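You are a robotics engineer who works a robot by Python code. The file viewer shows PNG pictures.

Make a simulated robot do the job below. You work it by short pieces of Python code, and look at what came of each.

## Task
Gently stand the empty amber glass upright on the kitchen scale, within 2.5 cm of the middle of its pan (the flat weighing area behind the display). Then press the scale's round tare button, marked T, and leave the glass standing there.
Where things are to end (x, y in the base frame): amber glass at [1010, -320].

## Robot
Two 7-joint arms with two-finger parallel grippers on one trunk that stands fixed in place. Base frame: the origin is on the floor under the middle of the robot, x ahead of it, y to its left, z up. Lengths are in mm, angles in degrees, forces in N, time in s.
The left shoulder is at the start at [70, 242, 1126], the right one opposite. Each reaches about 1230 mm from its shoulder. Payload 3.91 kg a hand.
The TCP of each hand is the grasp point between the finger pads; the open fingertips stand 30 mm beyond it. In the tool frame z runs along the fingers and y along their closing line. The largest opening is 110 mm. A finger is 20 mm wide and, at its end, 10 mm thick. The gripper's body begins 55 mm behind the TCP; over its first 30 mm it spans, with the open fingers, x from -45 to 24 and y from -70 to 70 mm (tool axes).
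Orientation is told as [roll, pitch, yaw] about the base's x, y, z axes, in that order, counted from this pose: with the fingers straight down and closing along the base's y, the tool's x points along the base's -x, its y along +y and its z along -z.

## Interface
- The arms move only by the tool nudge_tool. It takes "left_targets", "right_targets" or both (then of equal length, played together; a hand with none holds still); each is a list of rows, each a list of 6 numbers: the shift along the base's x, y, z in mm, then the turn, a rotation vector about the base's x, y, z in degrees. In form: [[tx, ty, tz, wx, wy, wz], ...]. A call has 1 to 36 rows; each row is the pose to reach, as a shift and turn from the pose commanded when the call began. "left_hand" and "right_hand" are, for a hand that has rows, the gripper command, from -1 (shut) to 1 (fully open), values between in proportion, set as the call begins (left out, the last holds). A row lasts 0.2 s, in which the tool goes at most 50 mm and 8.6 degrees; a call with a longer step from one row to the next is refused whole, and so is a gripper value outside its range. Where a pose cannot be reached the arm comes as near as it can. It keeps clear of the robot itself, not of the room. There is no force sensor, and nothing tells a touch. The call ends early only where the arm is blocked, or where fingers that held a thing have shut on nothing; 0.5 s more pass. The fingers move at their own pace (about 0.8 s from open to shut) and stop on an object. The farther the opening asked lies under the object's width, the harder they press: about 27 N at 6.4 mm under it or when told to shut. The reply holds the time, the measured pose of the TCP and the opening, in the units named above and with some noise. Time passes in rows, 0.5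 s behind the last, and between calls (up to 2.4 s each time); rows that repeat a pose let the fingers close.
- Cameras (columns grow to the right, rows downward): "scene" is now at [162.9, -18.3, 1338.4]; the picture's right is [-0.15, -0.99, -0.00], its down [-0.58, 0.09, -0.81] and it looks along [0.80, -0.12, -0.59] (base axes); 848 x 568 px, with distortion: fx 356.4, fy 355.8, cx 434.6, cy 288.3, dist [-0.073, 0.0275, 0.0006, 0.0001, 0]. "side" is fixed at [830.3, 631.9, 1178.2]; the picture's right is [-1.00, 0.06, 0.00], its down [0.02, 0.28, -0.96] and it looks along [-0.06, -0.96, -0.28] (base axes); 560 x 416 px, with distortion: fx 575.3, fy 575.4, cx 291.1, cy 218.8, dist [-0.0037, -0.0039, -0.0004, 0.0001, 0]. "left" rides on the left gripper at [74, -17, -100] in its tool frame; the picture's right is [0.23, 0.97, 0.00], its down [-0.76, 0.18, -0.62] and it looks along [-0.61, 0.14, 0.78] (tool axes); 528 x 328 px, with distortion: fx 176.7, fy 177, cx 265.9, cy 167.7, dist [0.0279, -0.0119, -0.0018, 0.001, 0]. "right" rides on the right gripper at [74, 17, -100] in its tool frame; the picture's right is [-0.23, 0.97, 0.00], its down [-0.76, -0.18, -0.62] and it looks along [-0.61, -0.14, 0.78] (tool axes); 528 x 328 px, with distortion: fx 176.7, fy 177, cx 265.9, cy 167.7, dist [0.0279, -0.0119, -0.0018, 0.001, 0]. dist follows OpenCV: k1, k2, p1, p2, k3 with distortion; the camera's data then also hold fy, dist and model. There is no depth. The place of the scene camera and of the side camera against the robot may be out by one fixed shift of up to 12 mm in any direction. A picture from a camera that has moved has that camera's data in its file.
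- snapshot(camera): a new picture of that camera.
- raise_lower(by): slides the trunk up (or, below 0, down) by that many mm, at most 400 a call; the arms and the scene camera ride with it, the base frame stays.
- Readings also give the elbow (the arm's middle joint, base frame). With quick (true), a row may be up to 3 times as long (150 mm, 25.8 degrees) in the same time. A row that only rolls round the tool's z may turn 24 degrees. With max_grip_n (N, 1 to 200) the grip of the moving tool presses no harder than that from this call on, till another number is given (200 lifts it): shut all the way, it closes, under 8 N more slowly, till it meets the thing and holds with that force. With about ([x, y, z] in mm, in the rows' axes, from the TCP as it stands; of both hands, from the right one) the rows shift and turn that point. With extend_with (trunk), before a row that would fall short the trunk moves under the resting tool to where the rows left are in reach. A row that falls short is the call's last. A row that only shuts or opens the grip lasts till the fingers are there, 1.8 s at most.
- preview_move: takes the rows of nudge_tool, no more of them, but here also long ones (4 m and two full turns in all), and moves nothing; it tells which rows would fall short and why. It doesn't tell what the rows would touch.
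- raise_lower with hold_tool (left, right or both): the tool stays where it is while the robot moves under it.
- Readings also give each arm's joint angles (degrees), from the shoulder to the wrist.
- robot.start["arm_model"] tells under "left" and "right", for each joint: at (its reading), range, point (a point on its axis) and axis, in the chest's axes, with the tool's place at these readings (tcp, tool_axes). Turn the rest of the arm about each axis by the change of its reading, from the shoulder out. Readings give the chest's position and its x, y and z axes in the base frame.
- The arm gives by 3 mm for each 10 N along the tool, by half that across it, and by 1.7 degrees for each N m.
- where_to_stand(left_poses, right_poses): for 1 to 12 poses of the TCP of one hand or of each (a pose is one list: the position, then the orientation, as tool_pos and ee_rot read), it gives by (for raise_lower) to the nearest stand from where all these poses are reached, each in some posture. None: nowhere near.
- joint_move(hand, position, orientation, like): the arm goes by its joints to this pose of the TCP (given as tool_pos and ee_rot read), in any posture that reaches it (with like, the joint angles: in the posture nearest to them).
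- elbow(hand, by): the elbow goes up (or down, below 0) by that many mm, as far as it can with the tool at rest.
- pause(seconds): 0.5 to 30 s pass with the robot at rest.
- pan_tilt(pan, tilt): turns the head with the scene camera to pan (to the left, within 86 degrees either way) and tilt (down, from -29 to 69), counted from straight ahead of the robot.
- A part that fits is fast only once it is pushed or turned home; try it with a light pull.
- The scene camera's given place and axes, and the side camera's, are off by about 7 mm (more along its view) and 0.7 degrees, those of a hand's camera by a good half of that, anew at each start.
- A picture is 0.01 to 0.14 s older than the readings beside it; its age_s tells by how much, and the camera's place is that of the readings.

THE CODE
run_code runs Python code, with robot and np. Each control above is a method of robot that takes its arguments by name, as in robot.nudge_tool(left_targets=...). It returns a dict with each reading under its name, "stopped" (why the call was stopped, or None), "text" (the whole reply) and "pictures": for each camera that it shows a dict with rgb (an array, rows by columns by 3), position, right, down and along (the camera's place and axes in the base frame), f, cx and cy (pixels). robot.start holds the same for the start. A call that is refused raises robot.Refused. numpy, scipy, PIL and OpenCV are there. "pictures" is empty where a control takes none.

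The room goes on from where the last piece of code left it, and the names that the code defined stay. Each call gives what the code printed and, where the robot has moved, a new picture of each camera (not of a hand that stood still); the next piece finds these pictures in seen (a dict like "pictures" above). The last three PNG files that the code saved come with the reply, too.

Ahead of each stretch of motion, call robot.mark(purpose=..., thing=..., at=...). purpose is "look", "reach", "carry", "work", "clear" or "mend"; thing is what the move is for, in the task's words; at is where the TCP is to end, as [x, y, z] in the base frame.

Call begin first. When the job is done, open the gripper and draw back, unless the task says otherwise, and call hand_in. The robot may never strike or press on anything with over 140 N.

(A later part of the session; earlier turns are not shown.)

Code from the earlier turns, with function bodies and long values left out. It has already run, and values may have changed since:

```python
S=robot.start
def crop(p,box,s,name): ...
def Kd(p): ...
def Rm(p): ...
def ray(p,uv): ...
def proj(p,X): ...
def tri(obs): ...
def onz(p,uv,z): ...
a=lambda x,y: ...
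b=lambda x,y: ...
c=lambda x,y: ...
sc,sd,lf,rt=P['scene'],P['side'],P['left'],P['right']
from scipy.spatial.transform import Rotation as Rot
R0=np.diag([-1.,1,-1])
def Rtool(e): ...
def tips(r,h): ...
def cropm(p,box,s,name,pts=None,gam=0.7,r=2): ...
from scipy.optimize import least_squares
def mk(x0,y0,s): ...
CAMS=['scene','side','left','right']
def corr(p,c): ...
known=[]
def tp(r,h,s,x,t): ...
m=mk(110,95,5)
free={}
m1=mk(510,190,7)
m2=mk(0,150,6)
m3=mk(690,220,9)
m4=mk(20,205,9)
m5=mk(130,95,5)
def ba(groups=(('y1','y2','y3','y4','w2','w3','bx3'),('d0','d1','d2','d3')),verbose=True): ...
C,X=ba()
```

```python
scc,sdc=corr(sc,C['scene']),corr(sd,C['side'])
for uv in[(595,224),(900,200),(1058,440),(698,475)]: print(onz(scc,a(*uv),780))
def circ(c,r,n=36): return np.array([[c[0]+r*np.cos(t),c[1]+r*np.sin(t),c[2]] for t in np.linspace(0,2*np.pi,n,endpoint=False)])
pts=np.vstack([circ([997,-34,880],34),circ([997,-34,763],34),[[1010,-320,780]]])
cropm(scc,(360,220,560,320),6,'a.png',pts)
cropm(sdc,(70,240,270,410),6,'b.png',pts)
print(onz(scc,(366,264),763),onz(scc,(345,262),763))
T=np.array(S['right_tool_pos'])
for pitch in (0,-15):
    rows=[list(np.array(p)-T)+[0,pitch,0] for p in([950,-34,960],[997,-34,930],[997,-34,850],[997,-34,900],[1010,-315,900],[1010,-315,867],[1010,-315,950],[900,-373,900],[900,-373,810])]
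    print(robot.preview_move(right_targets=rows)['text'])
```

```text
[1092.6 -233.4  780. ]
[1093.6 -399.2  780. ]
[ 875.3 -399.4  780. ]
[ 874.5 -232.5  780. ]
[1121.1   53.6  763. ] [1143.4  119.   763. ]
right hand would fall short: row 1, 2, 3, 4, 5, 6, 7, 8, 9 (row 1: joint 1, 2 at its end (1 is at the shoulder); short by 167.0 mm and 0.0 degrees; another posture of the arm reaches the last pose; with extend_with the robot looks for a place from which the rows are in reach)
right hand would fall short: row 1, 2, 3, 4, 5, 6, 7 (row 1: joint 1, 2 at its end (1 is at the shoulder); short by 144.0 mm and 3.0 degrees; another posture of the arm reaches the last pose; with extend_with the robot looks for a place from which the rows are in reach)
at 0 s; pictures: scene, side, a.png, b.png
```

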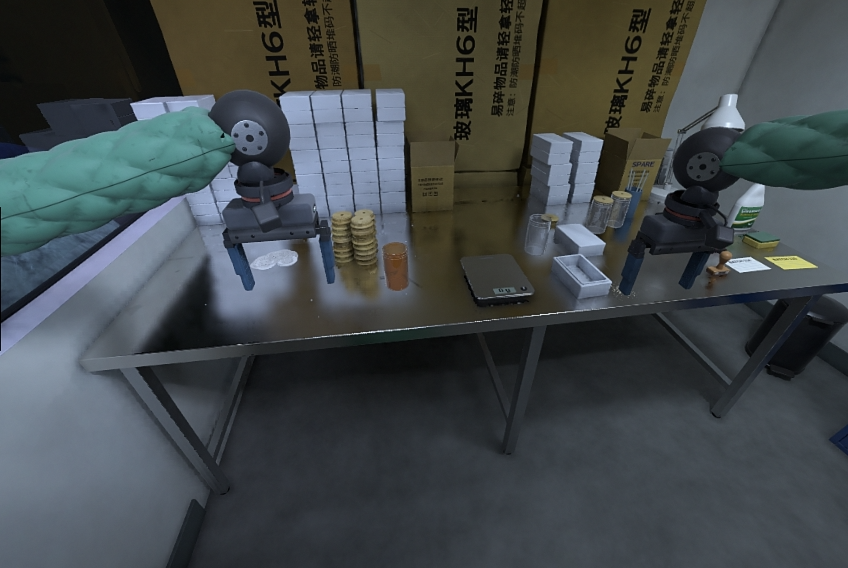

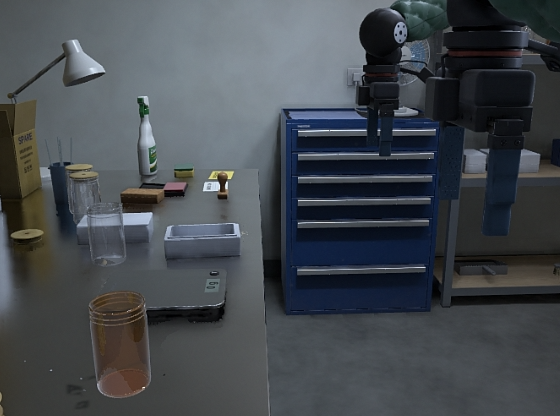

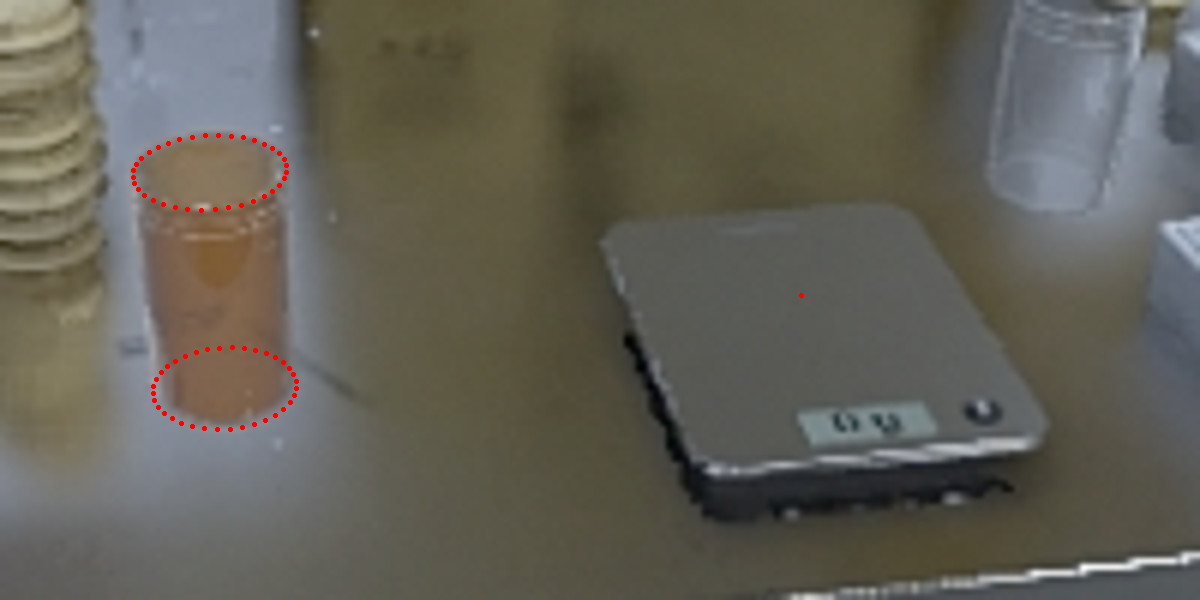

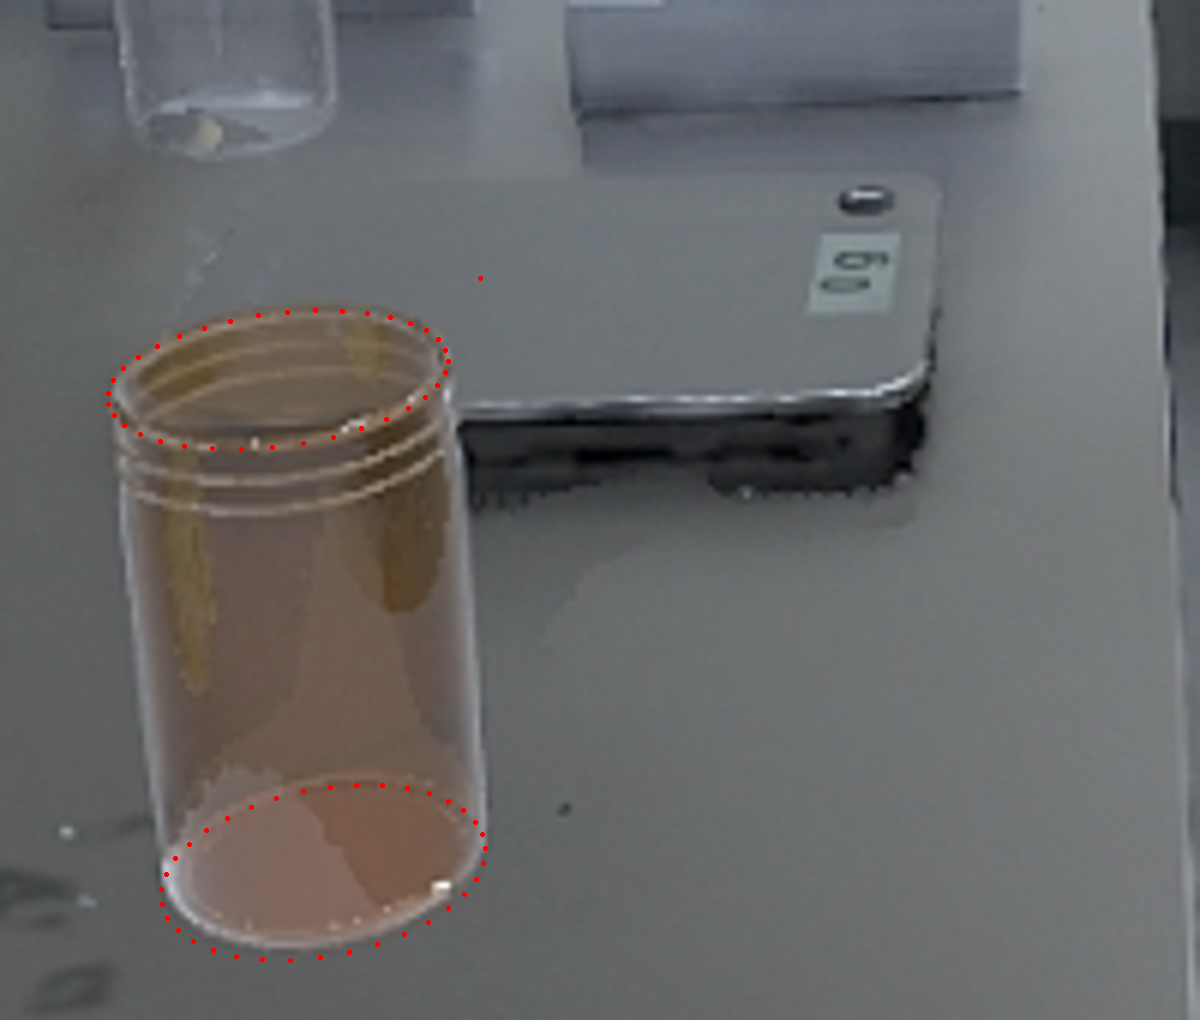

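```python
def fk(h,q,r=S):
    M=S['arm_model'][h];Tm=np.eye(4);pts=[]
    for i in range(7):
        ax=np.array(M['axis'][i]);ax/=np.linalg.norm(ax);p=np.array(M['point'][i])
        pts.append((Tm@np.r_[p,1])[:3])
        R=Rot.from_rotvec(ax*np.radians(q[i]-M['at'][i])).as_matrix()
        A=np.eye(4);A[:3,:3]=R;A[:3,3]=p-R@p;Tm=Tm@A
    Cx=np.array(r['chest axes']).T;cp=np.array(r['chest position'])
    return cp+Cx@(Tm@np.r_[M['tcp'],1])[:3],Cx@Tm[:3,:3]@np.array(M['tool_axes']).T,np.array([cp+Cx@p for p in pts])
def ik(h,p,e,q0):
    rg=np.array(S['arm_model'][h]['range'])
    def f(q):
        t,R,_=fk(h,q);return np.r_[t-p,300*Rot.from_matrix(R@Rtool(e).T).as_rotvec(),0.02*(q-q0)]
    o=least_squares(f,q0,bounds=(rg[:,0],rg[:,1]));return o.x,np.linalg.norm(o.fun[:6])
T=np.array(S['left_tool_pos'])
for pitch in(-25,-30,-35,-40):
    W=[([950,-20,930],-20),([997,-34,852],-20),([997,-34,900],-20),([1008,-318,900],-30),([1008,-318,869],-30),([950,-285,940],-30),([890,-368,870],-30),([890,-368,810],-30)]
    rows=[list(np.array(p)-T)+list(Rot.from_euler('xyz',[0,pitch,y],degrees=True).as_rotvec(degrees=True)) for p,y in W]
    print(pitch,robot.preview_move(left_targets=rows)['text'])
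    q=np.array(S['left_joint angles'])
    for p,y in W:
        q,e=ik('left',np.array(p),[0,pitch,y],q);print('  ',p,q.round(0),round(e,1),fk('left',q)[2][3].round())
```

```text
-25 every row is in reach
   [950, -20, 930] [ 86.  23. -87.  81.  70. -72.  41.] 0.0 [ 583.  415. 1096.]
   [997, -34, 852] [ 82.  18. -89.  71.  69. -66.  37.] 0.0 [ 593.  370. 1057.]
   [997, -34, 900] [ 85.  18. -87.  71.  71. -69.  36.] 0.0 [ 595.  372. 1081.]
   [1008, -318, 900] [ 85. -14. -86.  36.  74. -66.  21.] 0.0 [ 585.   77. 1083.]
   [1008, -318, 869] [ 83. -14. -86.  35.  73. -64.  21.] 0.0 [ 582.   73. 1067.]
   [950, -285, 940] [ 87.  -3. -86.  58.  72. -71.  33.] 0.0 [ 608.  175. 1100.]
   [890, -368, 870] [ 83.  -9. -89.  58.  67. -68.  41.] 0.0 [ 595.  118. 1065.]
   [890, -368, 810] [ 80. -10. -91.  56.  66. -65.  41.] 0.0 [ 589.  113. 1033.]
-30 every row is in reach
   [950, -20, 930] [ 86.  24. -87.  84.  66. -68.  44.] 0.0 [ 579.  426. 1092.]
   [997, -34, 852] [ 82.  19. -89.  73.  64. -62.  40.] 0.0 [ 589.  383. 1053.]
   [997, -34, 900] [ 84.  19. -88.  74.  66. -65.  39.] 0.0 [ 591.  386. 1077.]
   [1008, -318, 900] [ 84. -11. -86.  42.  70. -62.  26.] 0.0 [ 592.  103. 1077.]
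   [1008, -318, 869] [ 83. -11. -87.  41.  69. -60.  26.] 0.0 [ 590.   99. 1061.]
   [950, -285, 940] [ 86.  -1. -87.  62.  68. -67.  37.] 0.0 [ 609.  191. 1095.]
   [890, -368, 870] [ 83.  -8. -90.  62.  63. -65.  44.] 0.0 [ 598.  133. 1060.]
   [890, -368, 810] [ 80.  -8. -92.  60.  61. -62.  45.] 0.0 [ 592.  128. 1029.]
-35 every row is in reach
   [950, -20, 930] [ 86.  25. -88.  86.  61. -64.  47.] 0.0 [ 575.  437. 1088.]
   [997, -34, 852] [ 81.  20. -89.  76.  60. -58.  43.] 0.0 [ 585.  394. 1049.]
   [997, -34, 900] [ 84.  21. -88.  77.  62. -61.  43.] 0.0 [ 587.  398. 1073.]
   [1008, -318, 900] [ 84.  -9. -87.  46.  66. -58.  30.] 0.0 [ 597.  124. 1070.]
   [1008, -318, 869] [ 82.  -9. -87.  46.  65. -56.  30.] 0.0 [ 594.  121. 1054.]
   [950, -285, 940] [ 86.   0. -87.  65.  63. -63.  40.] 0.0 [ 610.  206. 1090.]
   [890, -368, 870] [ 82.  -6. -90.  65.  57. -62.  48.] 0.0 [ 599.  146. 1054.]
   [890, -368, 810] [ 79.  -7. -92.  63.  55. -59.  49.] 0.0 [ 593.  141. 1022.]
-40 every row is in reach
   [950, -20, 930] [ 85.  26. -88.  89.  56. -61.  50.] 0.0 [ 570.  447. 1082.]
   [997, -34, 852] [ 81.  21. -90.  78.  54. -55.  47.] 0.0 [ 581.  405. 1043.]
   [997, -34, 900] [ 83.  22. -88.  79.  56. -58.  46.] 0.0 [ 583.  408. 1067.]
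   [1008, -318, 900] [ 83.  -7. -87.  50.  61. -54.  34.] 0.0 [ 600.  141. 1064.]
   [1008, -318, 869] [ 81.  -7. -88.  49.  60. -52.  35.] 0.0 [ 597.  138. 1048.]
   [950, -285, 940] [ 85.   2. -87.  68.  58. -59.  44.] 0.0 [ 610.  219. 1083.]
   [890, -368, 870] [ 81.  -5. -90.  67.  52. -59.  52.] 0.0 [ 600.  158. 1046.]
   [890, -368, 810] [ 78.  -6. -92.  65.  49. -56.  53.] 0.0 [ 594.  152. 1015.]
at 0 s; pictures: scene, side
```

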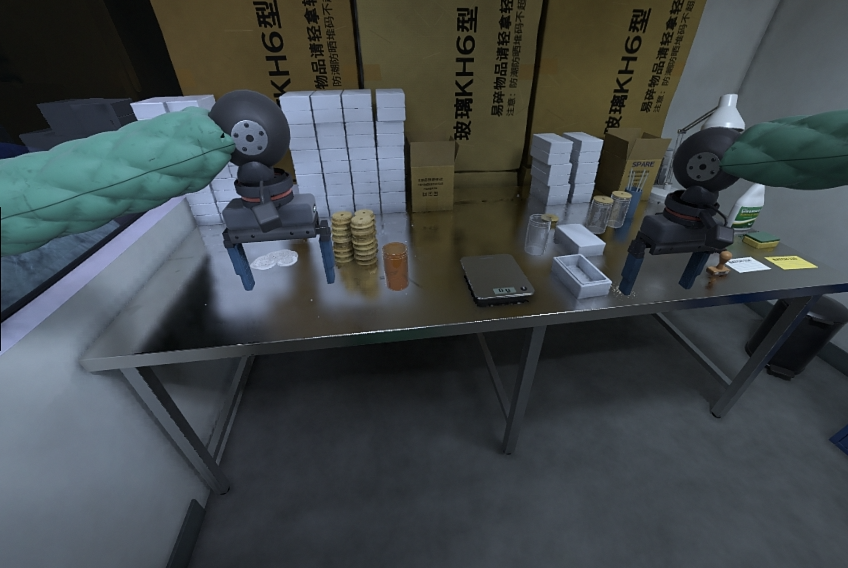

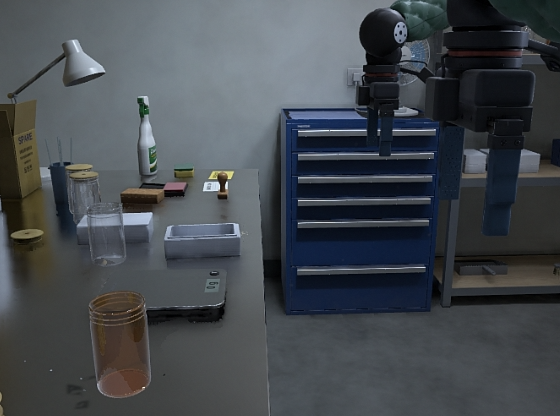

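```python
from math import comb
cmd={'p':np.array(S['left_tool_pos'],float),'R':Rtool(S['left_ee_rot'])}
def bez(ctrl,u):
    n=len(ctrl)-1;return sum(comb(n,i)*np.outer((1-u)**(n-i)*u**i,ctrl[i]) for i in range(n+1))
def plan(ctrl,e,n,rot=(0,1)):
    ctrl=[cmd['p']]+[np.array(x,float) for x in ctrl]
    u=np.linspace(0,1,400);B=bez(ctrl,u);L=np.r_[0,np.cumsum(np.linalg.norm(np.diff(B,axis=0),axis=1))]
    t=np.arange(1,n+1)/n;s=.5-.5*np.cos(np.pi*t)
    pts=bez(ctrl,np.interp(s*L[-1],L,u)) if L[-1]>1e-6 else np.tile(ctrl[-1],(n,1))
    w=Rot.from_matrix(Rtool(e)@cmd['R'].T).as_rotvec(degrees=True)
    k=np.clip((s-rot[0])/(rot[1]-rot[0]),0,1)
    return [[float(v) for v in np.r_[p-cmd['p'],w*kk]] for p,kk in zip(pts,k)]
def go(rows,**kw):
    global last
    r=robot.nudge_tool(left_targets=rows,**kw);last=r
    cmd['p']=cmd['p']+np.array(rows[-1][:3]);cmd['R']=Rot.from_rotvec(rows[-1][3:],degrees=True).as_matrix()@cmd['R']
    print('stopped',r['stopped'],'cmd',cmd['p'].round(1));print(r['text']);return r
E1=[0,-30,-20];G=np.array([997,-34,852.]);z1=Rtool(E1)[:,2]
rows=plan([G-210*z1,G-85*z1],E1,16,rot=(0,.95))
print(np.linalg.norm(np.diff(np.array(rows)[:,:3],axis=0),axis=1).max())
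robot.mark(purpose='reach',thing='amber glass',at=[float(v) for v in G])
r1=go(rows,left_hand=1)
```

```text
39.51821459416995
stopped None cmd [957.1 -19.5 925.6]
t: 4.4
left_tool_pos: [954.4, -18.7, 926.2]
left_ee_rot: [0.3, -30.0, -20.0]
left_finger_gap: 109.7
left_joint angles: [83.2, 24.2, -82.6, 84.9, 63.0, -71.0, 42.8]
left_elbow: [576.7, 429.1, 1068.1]
right_tool_pos: [582.2, -461.6, 1025.2]
right_ee_rot: [0.1, 0.1, 0.0]
right_finger_gap: 109.9
right_joint angles: [-14.8, 116.4, 12.6, 123.9, 109.4, -72.8, 37.3]
right_elbow: [169.5, -724.6, 1357.0]
left joints allow a turn about the tool's z of: [220.0, -180.0]
trunk travel left (down, up): [-571.0, 369.0]
chest position: [9.8, -3.1, 1123.5]
chest axes: [[1.0, 0.0, -0.0089], [0.0, 1.0, 0.0029], [0.0089, -0.0029, 1.0]]
head pan, tilt: [-8.9, 35.8]
at 4 s; pictures: scene, left, side
```

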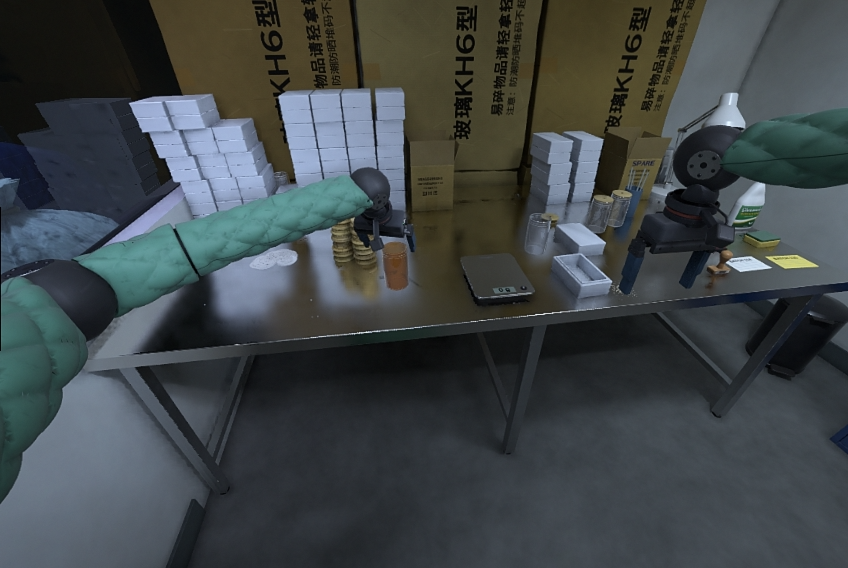

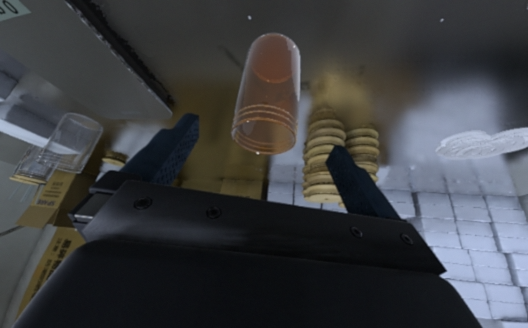

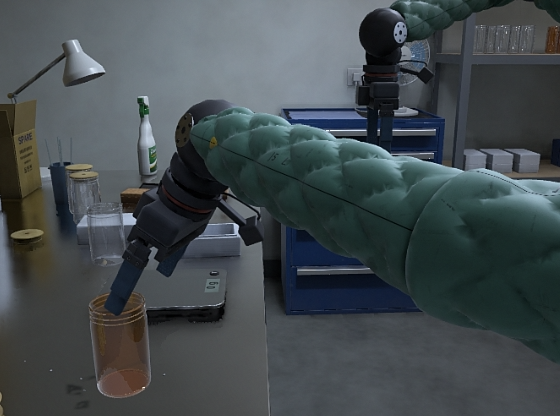

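```python
P1=dict(seen)
print({k:(p['position'],p['age_s']) for k,p in P1.items()},{k:p['position'] for k,p in r1['pictures'].items()})
s1=robot.snapshot(camera='left');print(s1['text'])
pts=np.vstack([circ([996.6,-34,880],33.5),circ([996.6,-34,765],32)])
cropm(corr(P1['left'],C['left']),(190,20,350,170),7,'a.png',pts)
cropm(corr(P1['side'],C['side']),(70,220,240,410),6,'b.png',np.vstack([pts,tips(r1,'left')]))
cropm(corr(P1['scene'],C['scene']),(340,200,440,300),10,'c.png',np.vstack([pts,tips(r1,'left')]))
```

```text
{'scene': (array([ 164.7,  -20. , 1337.2]), 0.035), 'right': (array([ 510.2, -445. , 1124.7]), 0.041), 'left': (array([842. ,   3.7, 977.7]), 0.047), 'side': (array([ 830.3,  631.9, 1178.2]), 0.059)} {}
taken
at 4 s; pictures: a.png, b.png, c.png
```

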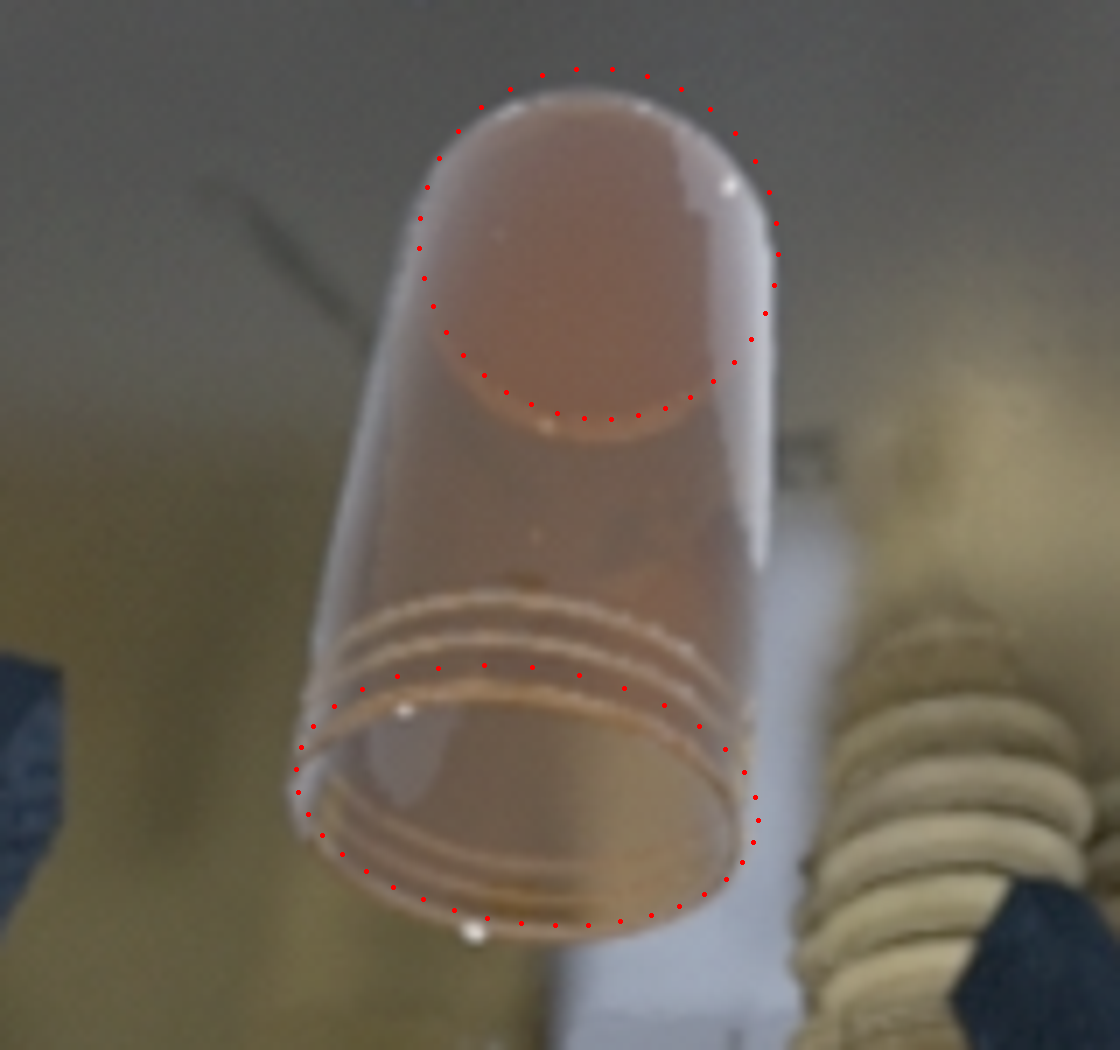

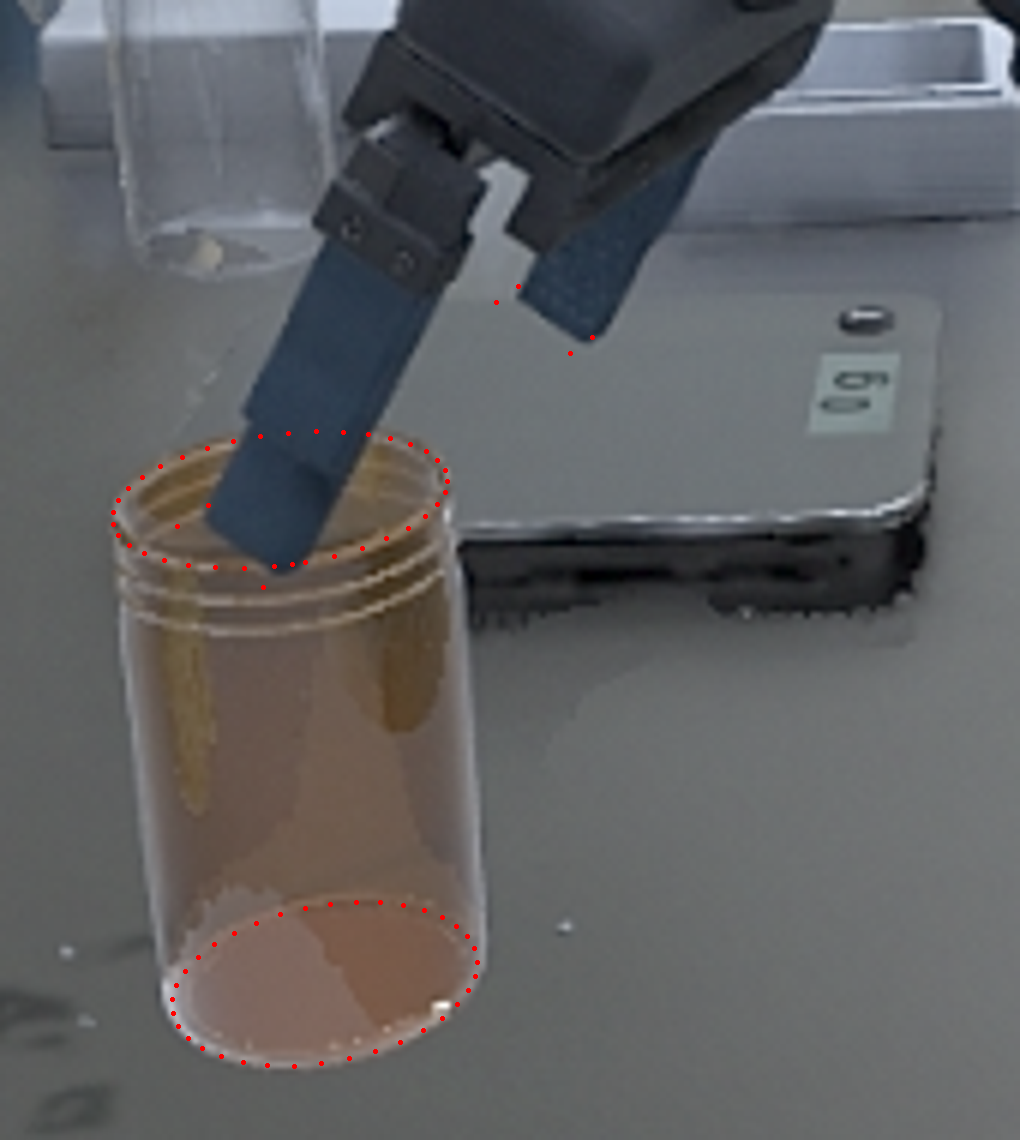

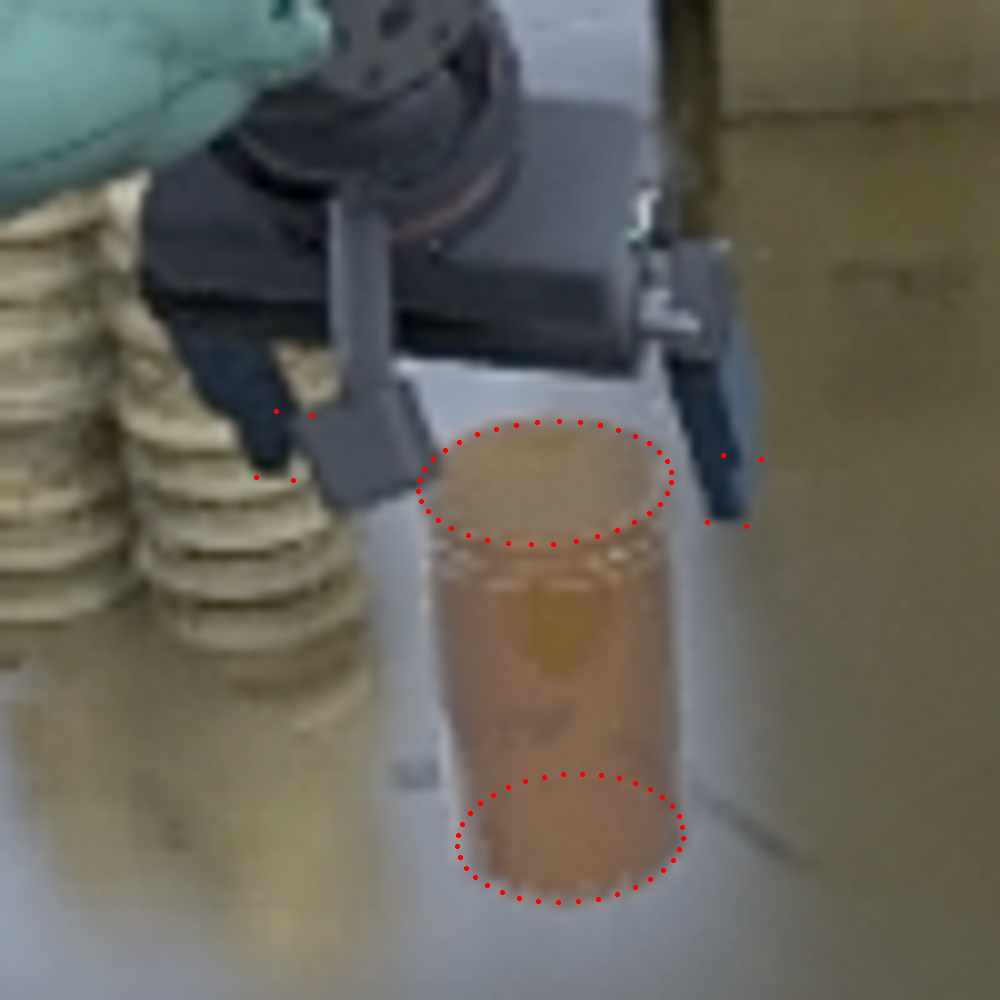

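```python
# tool pose from a hand picture's camera data
Rt0=Rtool(S['left_ee_rot']);camR=Rm(lf)@Rt0;camT=Rt0.T@(lf['position']-np.array(S['left_tool_pos']))
def toolof(p):
    R=Rm(p).T@camR;return p['position']-R@camT,Rot.from_matrix(R@R0).as_euler('xyz',degrees=True)
print(camT,toolof(P1['left']),toolof(s1['pictures']['left']))
m=mk(190,20,7)
free['rim'].append(('left',P1['left'],m(520,823)))
free['foot'].append(('left',P1['left'],m(597,281)))
# centre of projected circle vs. projected centre
lc=corr(P1['left'],C['left'])
for cc,r_,obs in(([996.6,-34,880],33.5,(521,811)),([996.6,-34,765],32,(597,266))):
    q=proj(lc,circ(cc,r_,200));mid=(q.min(0)+q.max(0))/2;off=proj(lc,cc)[0]-mid
    free['rim' if cc[2]>800 else 'foot'][-1]=('left',P1['left'],tuple(np.array(m(*obs))+off))
m=mk(70,220,6)
for s,x,t,uv in[(1,-10,10,(201,524)),(1,10,10,(281,583)),(-1,-10,0,(514,295)),(-1,10,0,(588,348))]: known.append(('side',P1['side'],tp(r1,'left',s,x,t),m(*uv),.8))
C,X=ba()
```

```text
[ 73.97284964 -15.92723851 -98.99899287] (array([954.13443209, -19.78975759, 928.70448564]), array([  0.09535648, -29.86400781, -19.90548114])) (array([954.13443209, -19.78975759, 928.70448564]), array([  0.09535648, -29.86400781, -19.90548114]))
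rms 0.49866111956014053 1.9748364910553278
scene [-10.05   1.25  -8.31  -0.87  -0.26   0.12]
side [ 4.260e+00 -6.010e+00 -1.399e+01  3.100e-01 -5.200e-01 -1.000e-02]
left [-3.05  0.52  2.37 -0.08 -0.37  0.06]
right [ 3.26 -0.01  0.34  0.13  0.38 -0.19]
rim [1000.9  -35.3  879.2] [0.8 0.7 0.8]
foot [1001.5  -35.1  763.3] [0.8 0.8 1. ]
button [ 902.4 -374.1  780.9] [1.1 1.7 1.2]
d0 [ 914.5 -290.4  779. ] [1.  1.4 1. ]
d1 [ 916.  -349.4  779. ] [1.1 1.6 1. ]
d2 [ 890.6 -349.3  778.7] [1.  1.4 1. ]
d3 [ 889.6 -289.   778.8] [1.  1.3 0.9]
lid1 [1346.8 -649.8  778.9] [2.4 3.9 1.9]
lid2 [1245.5 -787.8  886.1] [2.2 3.8 1.7]
bx1 [ 855.5 -515.7  803.1] [1.2 2.  1.3]
bx2 [1013.2 -506.6  803.6] [1.4 2.4 1.4]
bx3 [ 856.1 -516.6  762.2] [1.2 1.6 1.3]
bx4 [1065.  -618.6  803.7] [1.6 2.8 1.6]
bx5 [1070.9 -716.7  805.3] [1.8 3.2 1.6]
knob [  915.8 -1026.3   824.3] [2.  4.5 1.8]
y1 [  977.3 -1273.4   762.2] [2.2 5.6 1.5]
y2 [  971.8 -1405.7   762.2] [2.4 6.7 1.6]
y3 [  893.9 -1396.8   762.2] [2.1 6.6 1.6]
y4 [  899. -1267.   762.] [2.  5.5 1.5]
w2 [  987.  -1231.5   762.2] [2.2 5.3 1.5]
w3 [  909.9 -1231.6   762.1] [2.  5.3 1.5]
at 4 s; pictures: none, as the robot has not moved
```

```python
G=np.array([1001.5,-35.5,852.])
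robot.mark(purpose='reach',thing='amber glass',at=[1000.5,-35,852])
r2=go(plan([G],E1,7))
if r2['stopped'] is None and np.linalg.norm(np.array(r2['left_tool_pos'])-[1000.5,-35,852])<4:
    r3=go([[0,0,0,0,0,0]],left_hand=-1,max_grip_n=15)
```

```text
stopped None cmd [1001.5  -35.5  852. ]
t: 6.1
left_tool_pos: [998.5, -34.5, 852.9]
left_ee_rot: [0.2, -29.9, -20.0]
left_finger_gap: 109.7
left_joint angles: [79.7, 19.5, -84.3, 74.9, 61.3, -65.2, 39.2]
left_elbow: [585.5, 389.9, 1036.4]
right_tool_pos: [582.2, -461.8, 1025.1]
right_ee_rot: [0.1, 0.1, 0.0]
right_finger_gap: 109.9
right_joint angles: [-14.9, 116.4, 12.5, 124.0, 109.3, -72.7, 37.4]
right_elbow: [167.6, -723.1, 1355.5]
left joints allow a turn about the tool's z of: [210.0, -180.0]
trunk travel left (down, up): [-571.0, 369.0]
chest position: [10.0, -3.1, 1124.4]
chest axes: [[1.0, 0.0001, -0.0092], [0.0, 1.0, 0.0033], [0.0092, -0.0033, 1.0]]
head pan, tilt: [-8.9, 35.8]
stopped None cmd [1001.5  -35.5  852. ]
t: 8.4
left_tool_pos: [998.3, -34.2, 852.9]
left_ee_rot: [0.1, -29.9, -20.0]
left_finger_gap: 69.4
left_joint angles: [79.6, 19.5, -84.1, 74.9, 61.3, -65.2, 39.0]
left_elbow: [585.7, 389.8, 1035.2]
right_tool_pos: [582.0, -461.7, 1025.2]
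right_ee_rot: [0.1, 0.1, 0.0]
right_finger_gap: 109.9
right_joint angles: [-14.9, 116.4, 12.6, 123.9, 109.3, -72.7, 37.4]
right_elbow: [165.9, -722.8, 1356.2]
left joints allow a turn about the tool's z of: [210.0, -180.0]
trunk travel left (down, up): [-571.0, 369.0]
chest position: [9.6, -3.0, 1124.5]
chest axes: [[1.0, 0.0, -0.0089], [0.0001, 1.0, 0.0032], [0.0089, -0.0032, 1.0]]
head pan, tilt: [-8.9, 35.8]
at 8 s; pictures: scene, left, side
```

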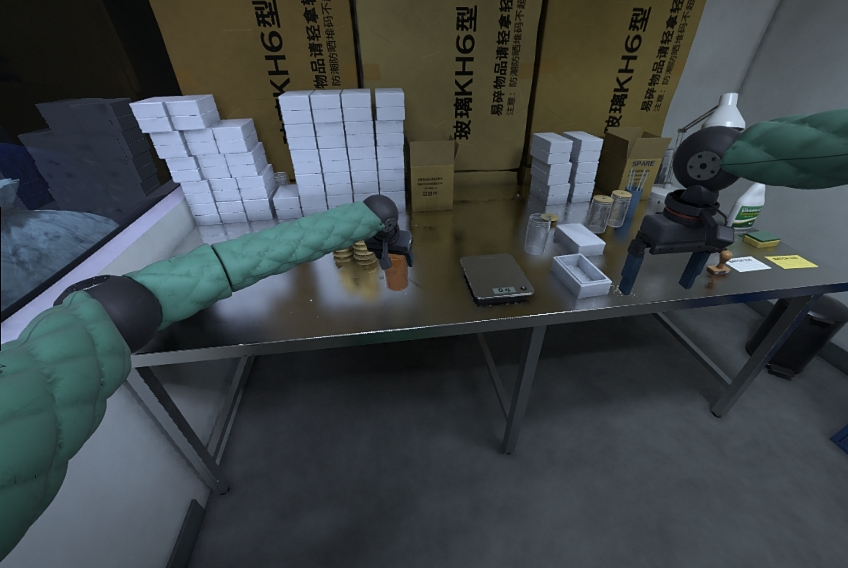

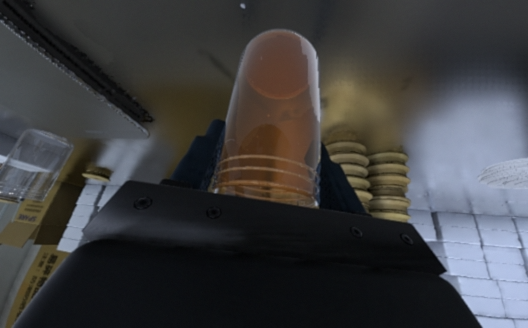

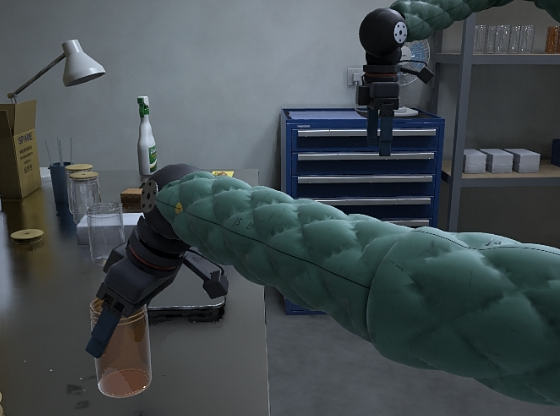

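```python
P2=dict(seen)
E2=[0,-30,-30];D=np.array([1009.5,-319.5,869.])
robot.mark(purpose='carry',thing='amber glass',at=[1007,-318,870])
r4=go(plan([G+[0,0,95],D+[0,0,85],D+[0,0,14]],E2,18,rot=(.1,.85)))
```

```text
stopped None cmd [1009.5 -319.5  883. ]
t: 12.4
left_tool_pos: [1009.1, -318.2, 882.8]
left_ee_rot: [-0.2, -30.2, -29.8]
left_finger_gap: 69.4
left_joint angles: [82.1, -9.3, -82.4, 45.3, 64.8, -62.8, 27.4]
left_elbow: [591.0, 119.6, 1058.0]
right_tool_pos: [582.1, -461.9, 1025.1]
right_ee_rot: [0.1, 0.1, 0.0]
right_finger_gap: 109.9
right_joint angles: [-15.0, 116.6, 12.7, 124.1, 109.4, -72.7, 37.7]
right_elbow: [169.4, -724.0, 1359.5]
left joints allow a turn about the tool's z of: [200.0, -150.0]
trunk travel left (down, up): [-571.0, 369.0]
chest position: [11.0, -6.4, 1124.6]
chest axes: [[1.0, 0.0, -0.0094], [0.0001, 1.0, 0.0056], [0.0094, -0.0056, 0.9999]]
head pan, tilt: [-8.9, 35.8]
at 12 s; pictures: scene, left, side
```

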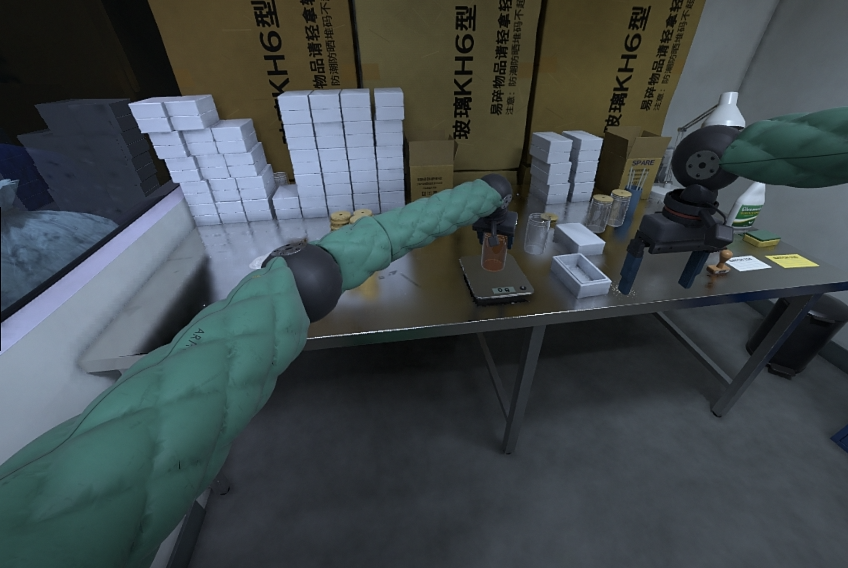

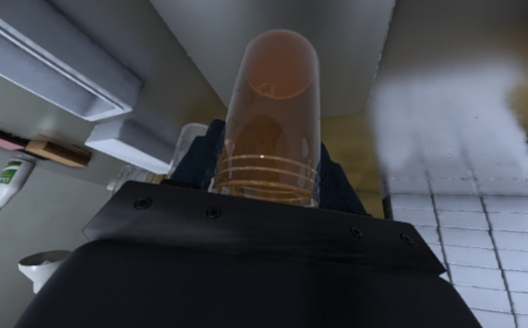

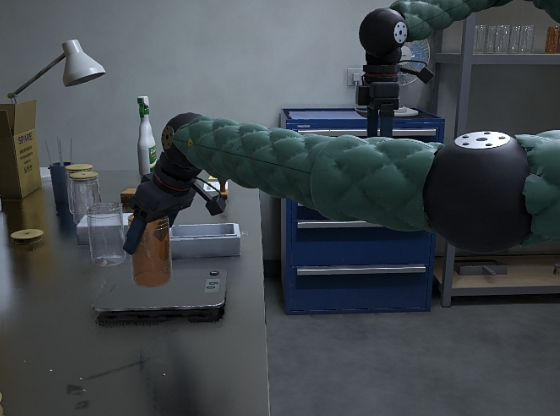

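```python
P3=dict(seen)
pan=np.array([[x,y,779] for x in np.linspace(877,1097,12) for y in(-234,-401)]+[[x,y,779] for x in(877,1097) for y in np.linspace(-234,-401,10)])
pts=np.vstack([circ([1011.5,-319.5,793.5],32),pan])
cropm(corr(P3['side'],C['side']),(80,200,240,335),7,'a.png',pts)
cropm(corr(P3['scene'],C['scene']),(450,220,550,310),10,'b.png',pts)
cropm(corr(P3['left'],C['left']),(130,0,430,220),4,'c.png',pts)
```

```text
at 12 s; pictures: a.png, b.png, c.png
```

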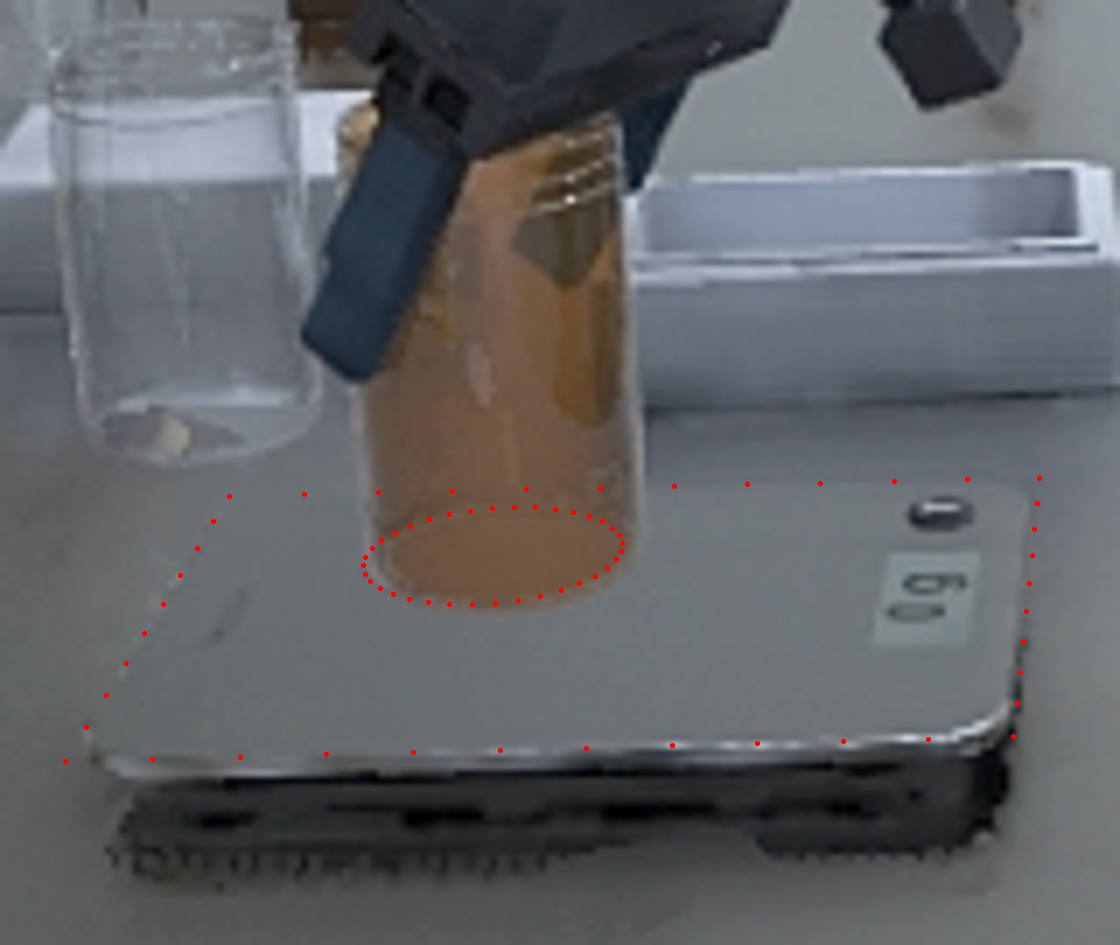

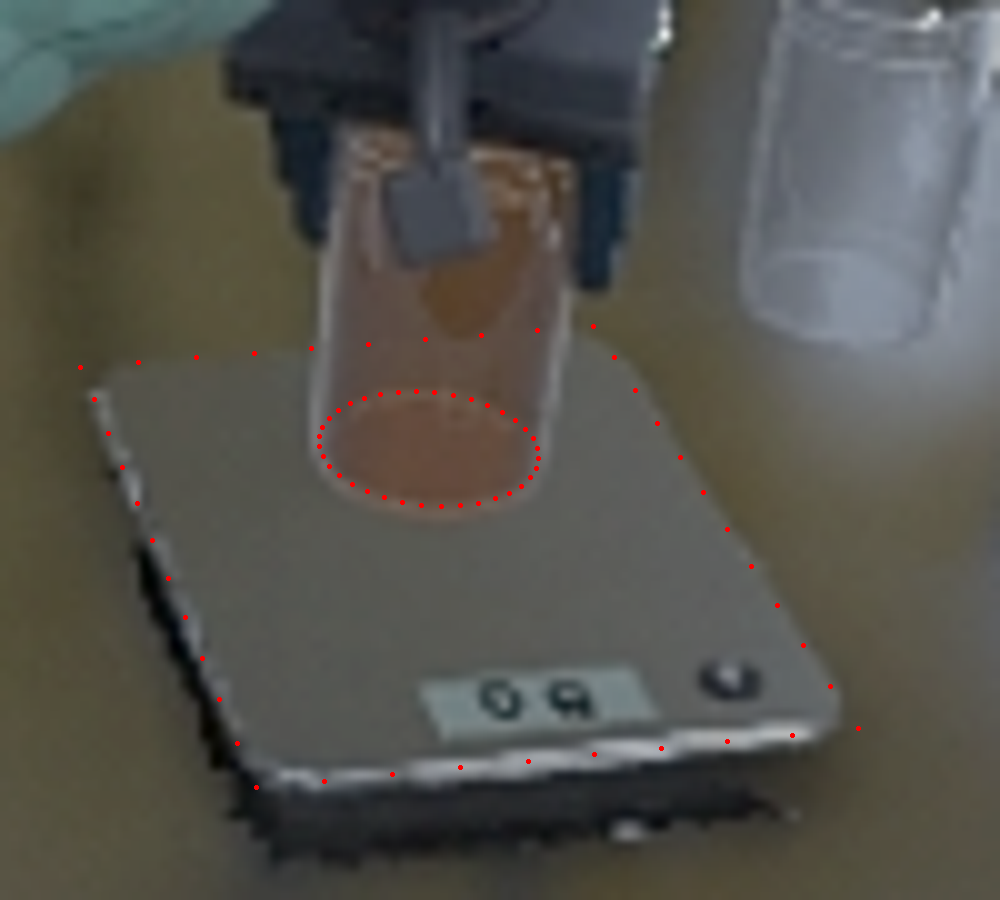

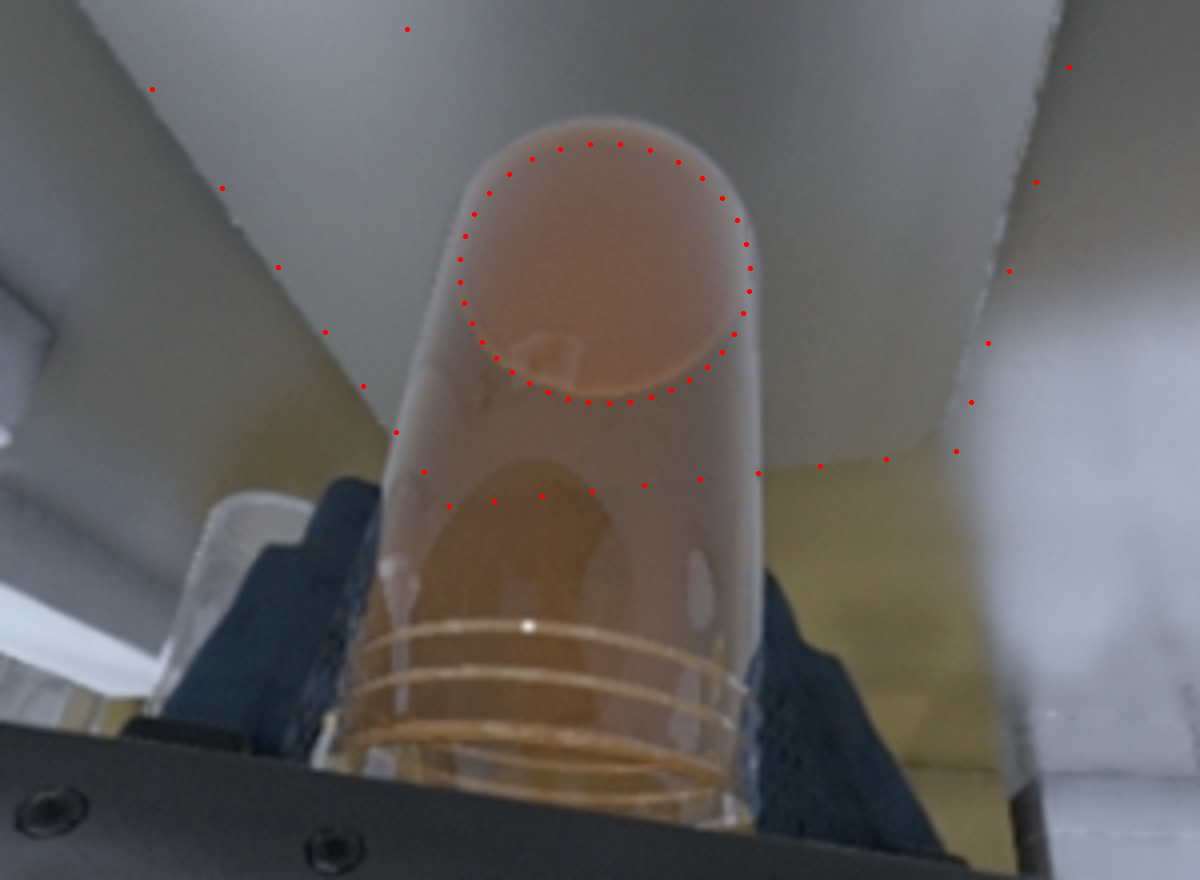

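```python
robot.mark(purpose='carry',thing='amber glass',at=[1009,-319,869])
r5=go(plan([D],E2,6))
p=robot.snapshot(camera='scene')['pictures']['scene'];cropm(p,(450,220,550,310),10,'b.png')
p=robot.snapshot(camera='side')['pictures']['side'];cropm(p,(80,200,240,335),7,'a.png')
```

```text
stopped None cmd [1009.5 -319.5  869. ]
t: 13.7
left_tool_pos: [1007.6, -318.3, 871.2]
left_ee_rot: [-0.1, -30.2, -29.8]
left_finger_gap: 69.4
left_joint angles: [81.9, -9.4, -83.9, 45.1, 65.5, -61.7, 27.7]
left_elbow: [595.3, 118.5, 1058.8]
right_tool_pos: [582.1, -461.8, 1025.3]
right_ee_rot: [0.1, 0.1, 0.0]
right_finger_gap: 109.9
right_joint angles: [-15.1, 116.6, 12.7, 124.1, 109.3, -72.6, 37.7]
right_elbow: [169.4, -725.1, 1355.4]
left joints allow a turn about the tool's z of: [200.0, -150.0]
trunk travel left (down, up): [-571.0, 369.0]
chest position: [9.9, -5.2, 1127.3]
chest axes: [[1.0, 0.0, -0.0092], [0.0, 1.0, 0.0055], [0.0092, -0.0055, 0.9999]]
head pan, tilt: [-8.9, 35.8]
at 14 s; pictures: scene, left, side, b.png, a.png
```

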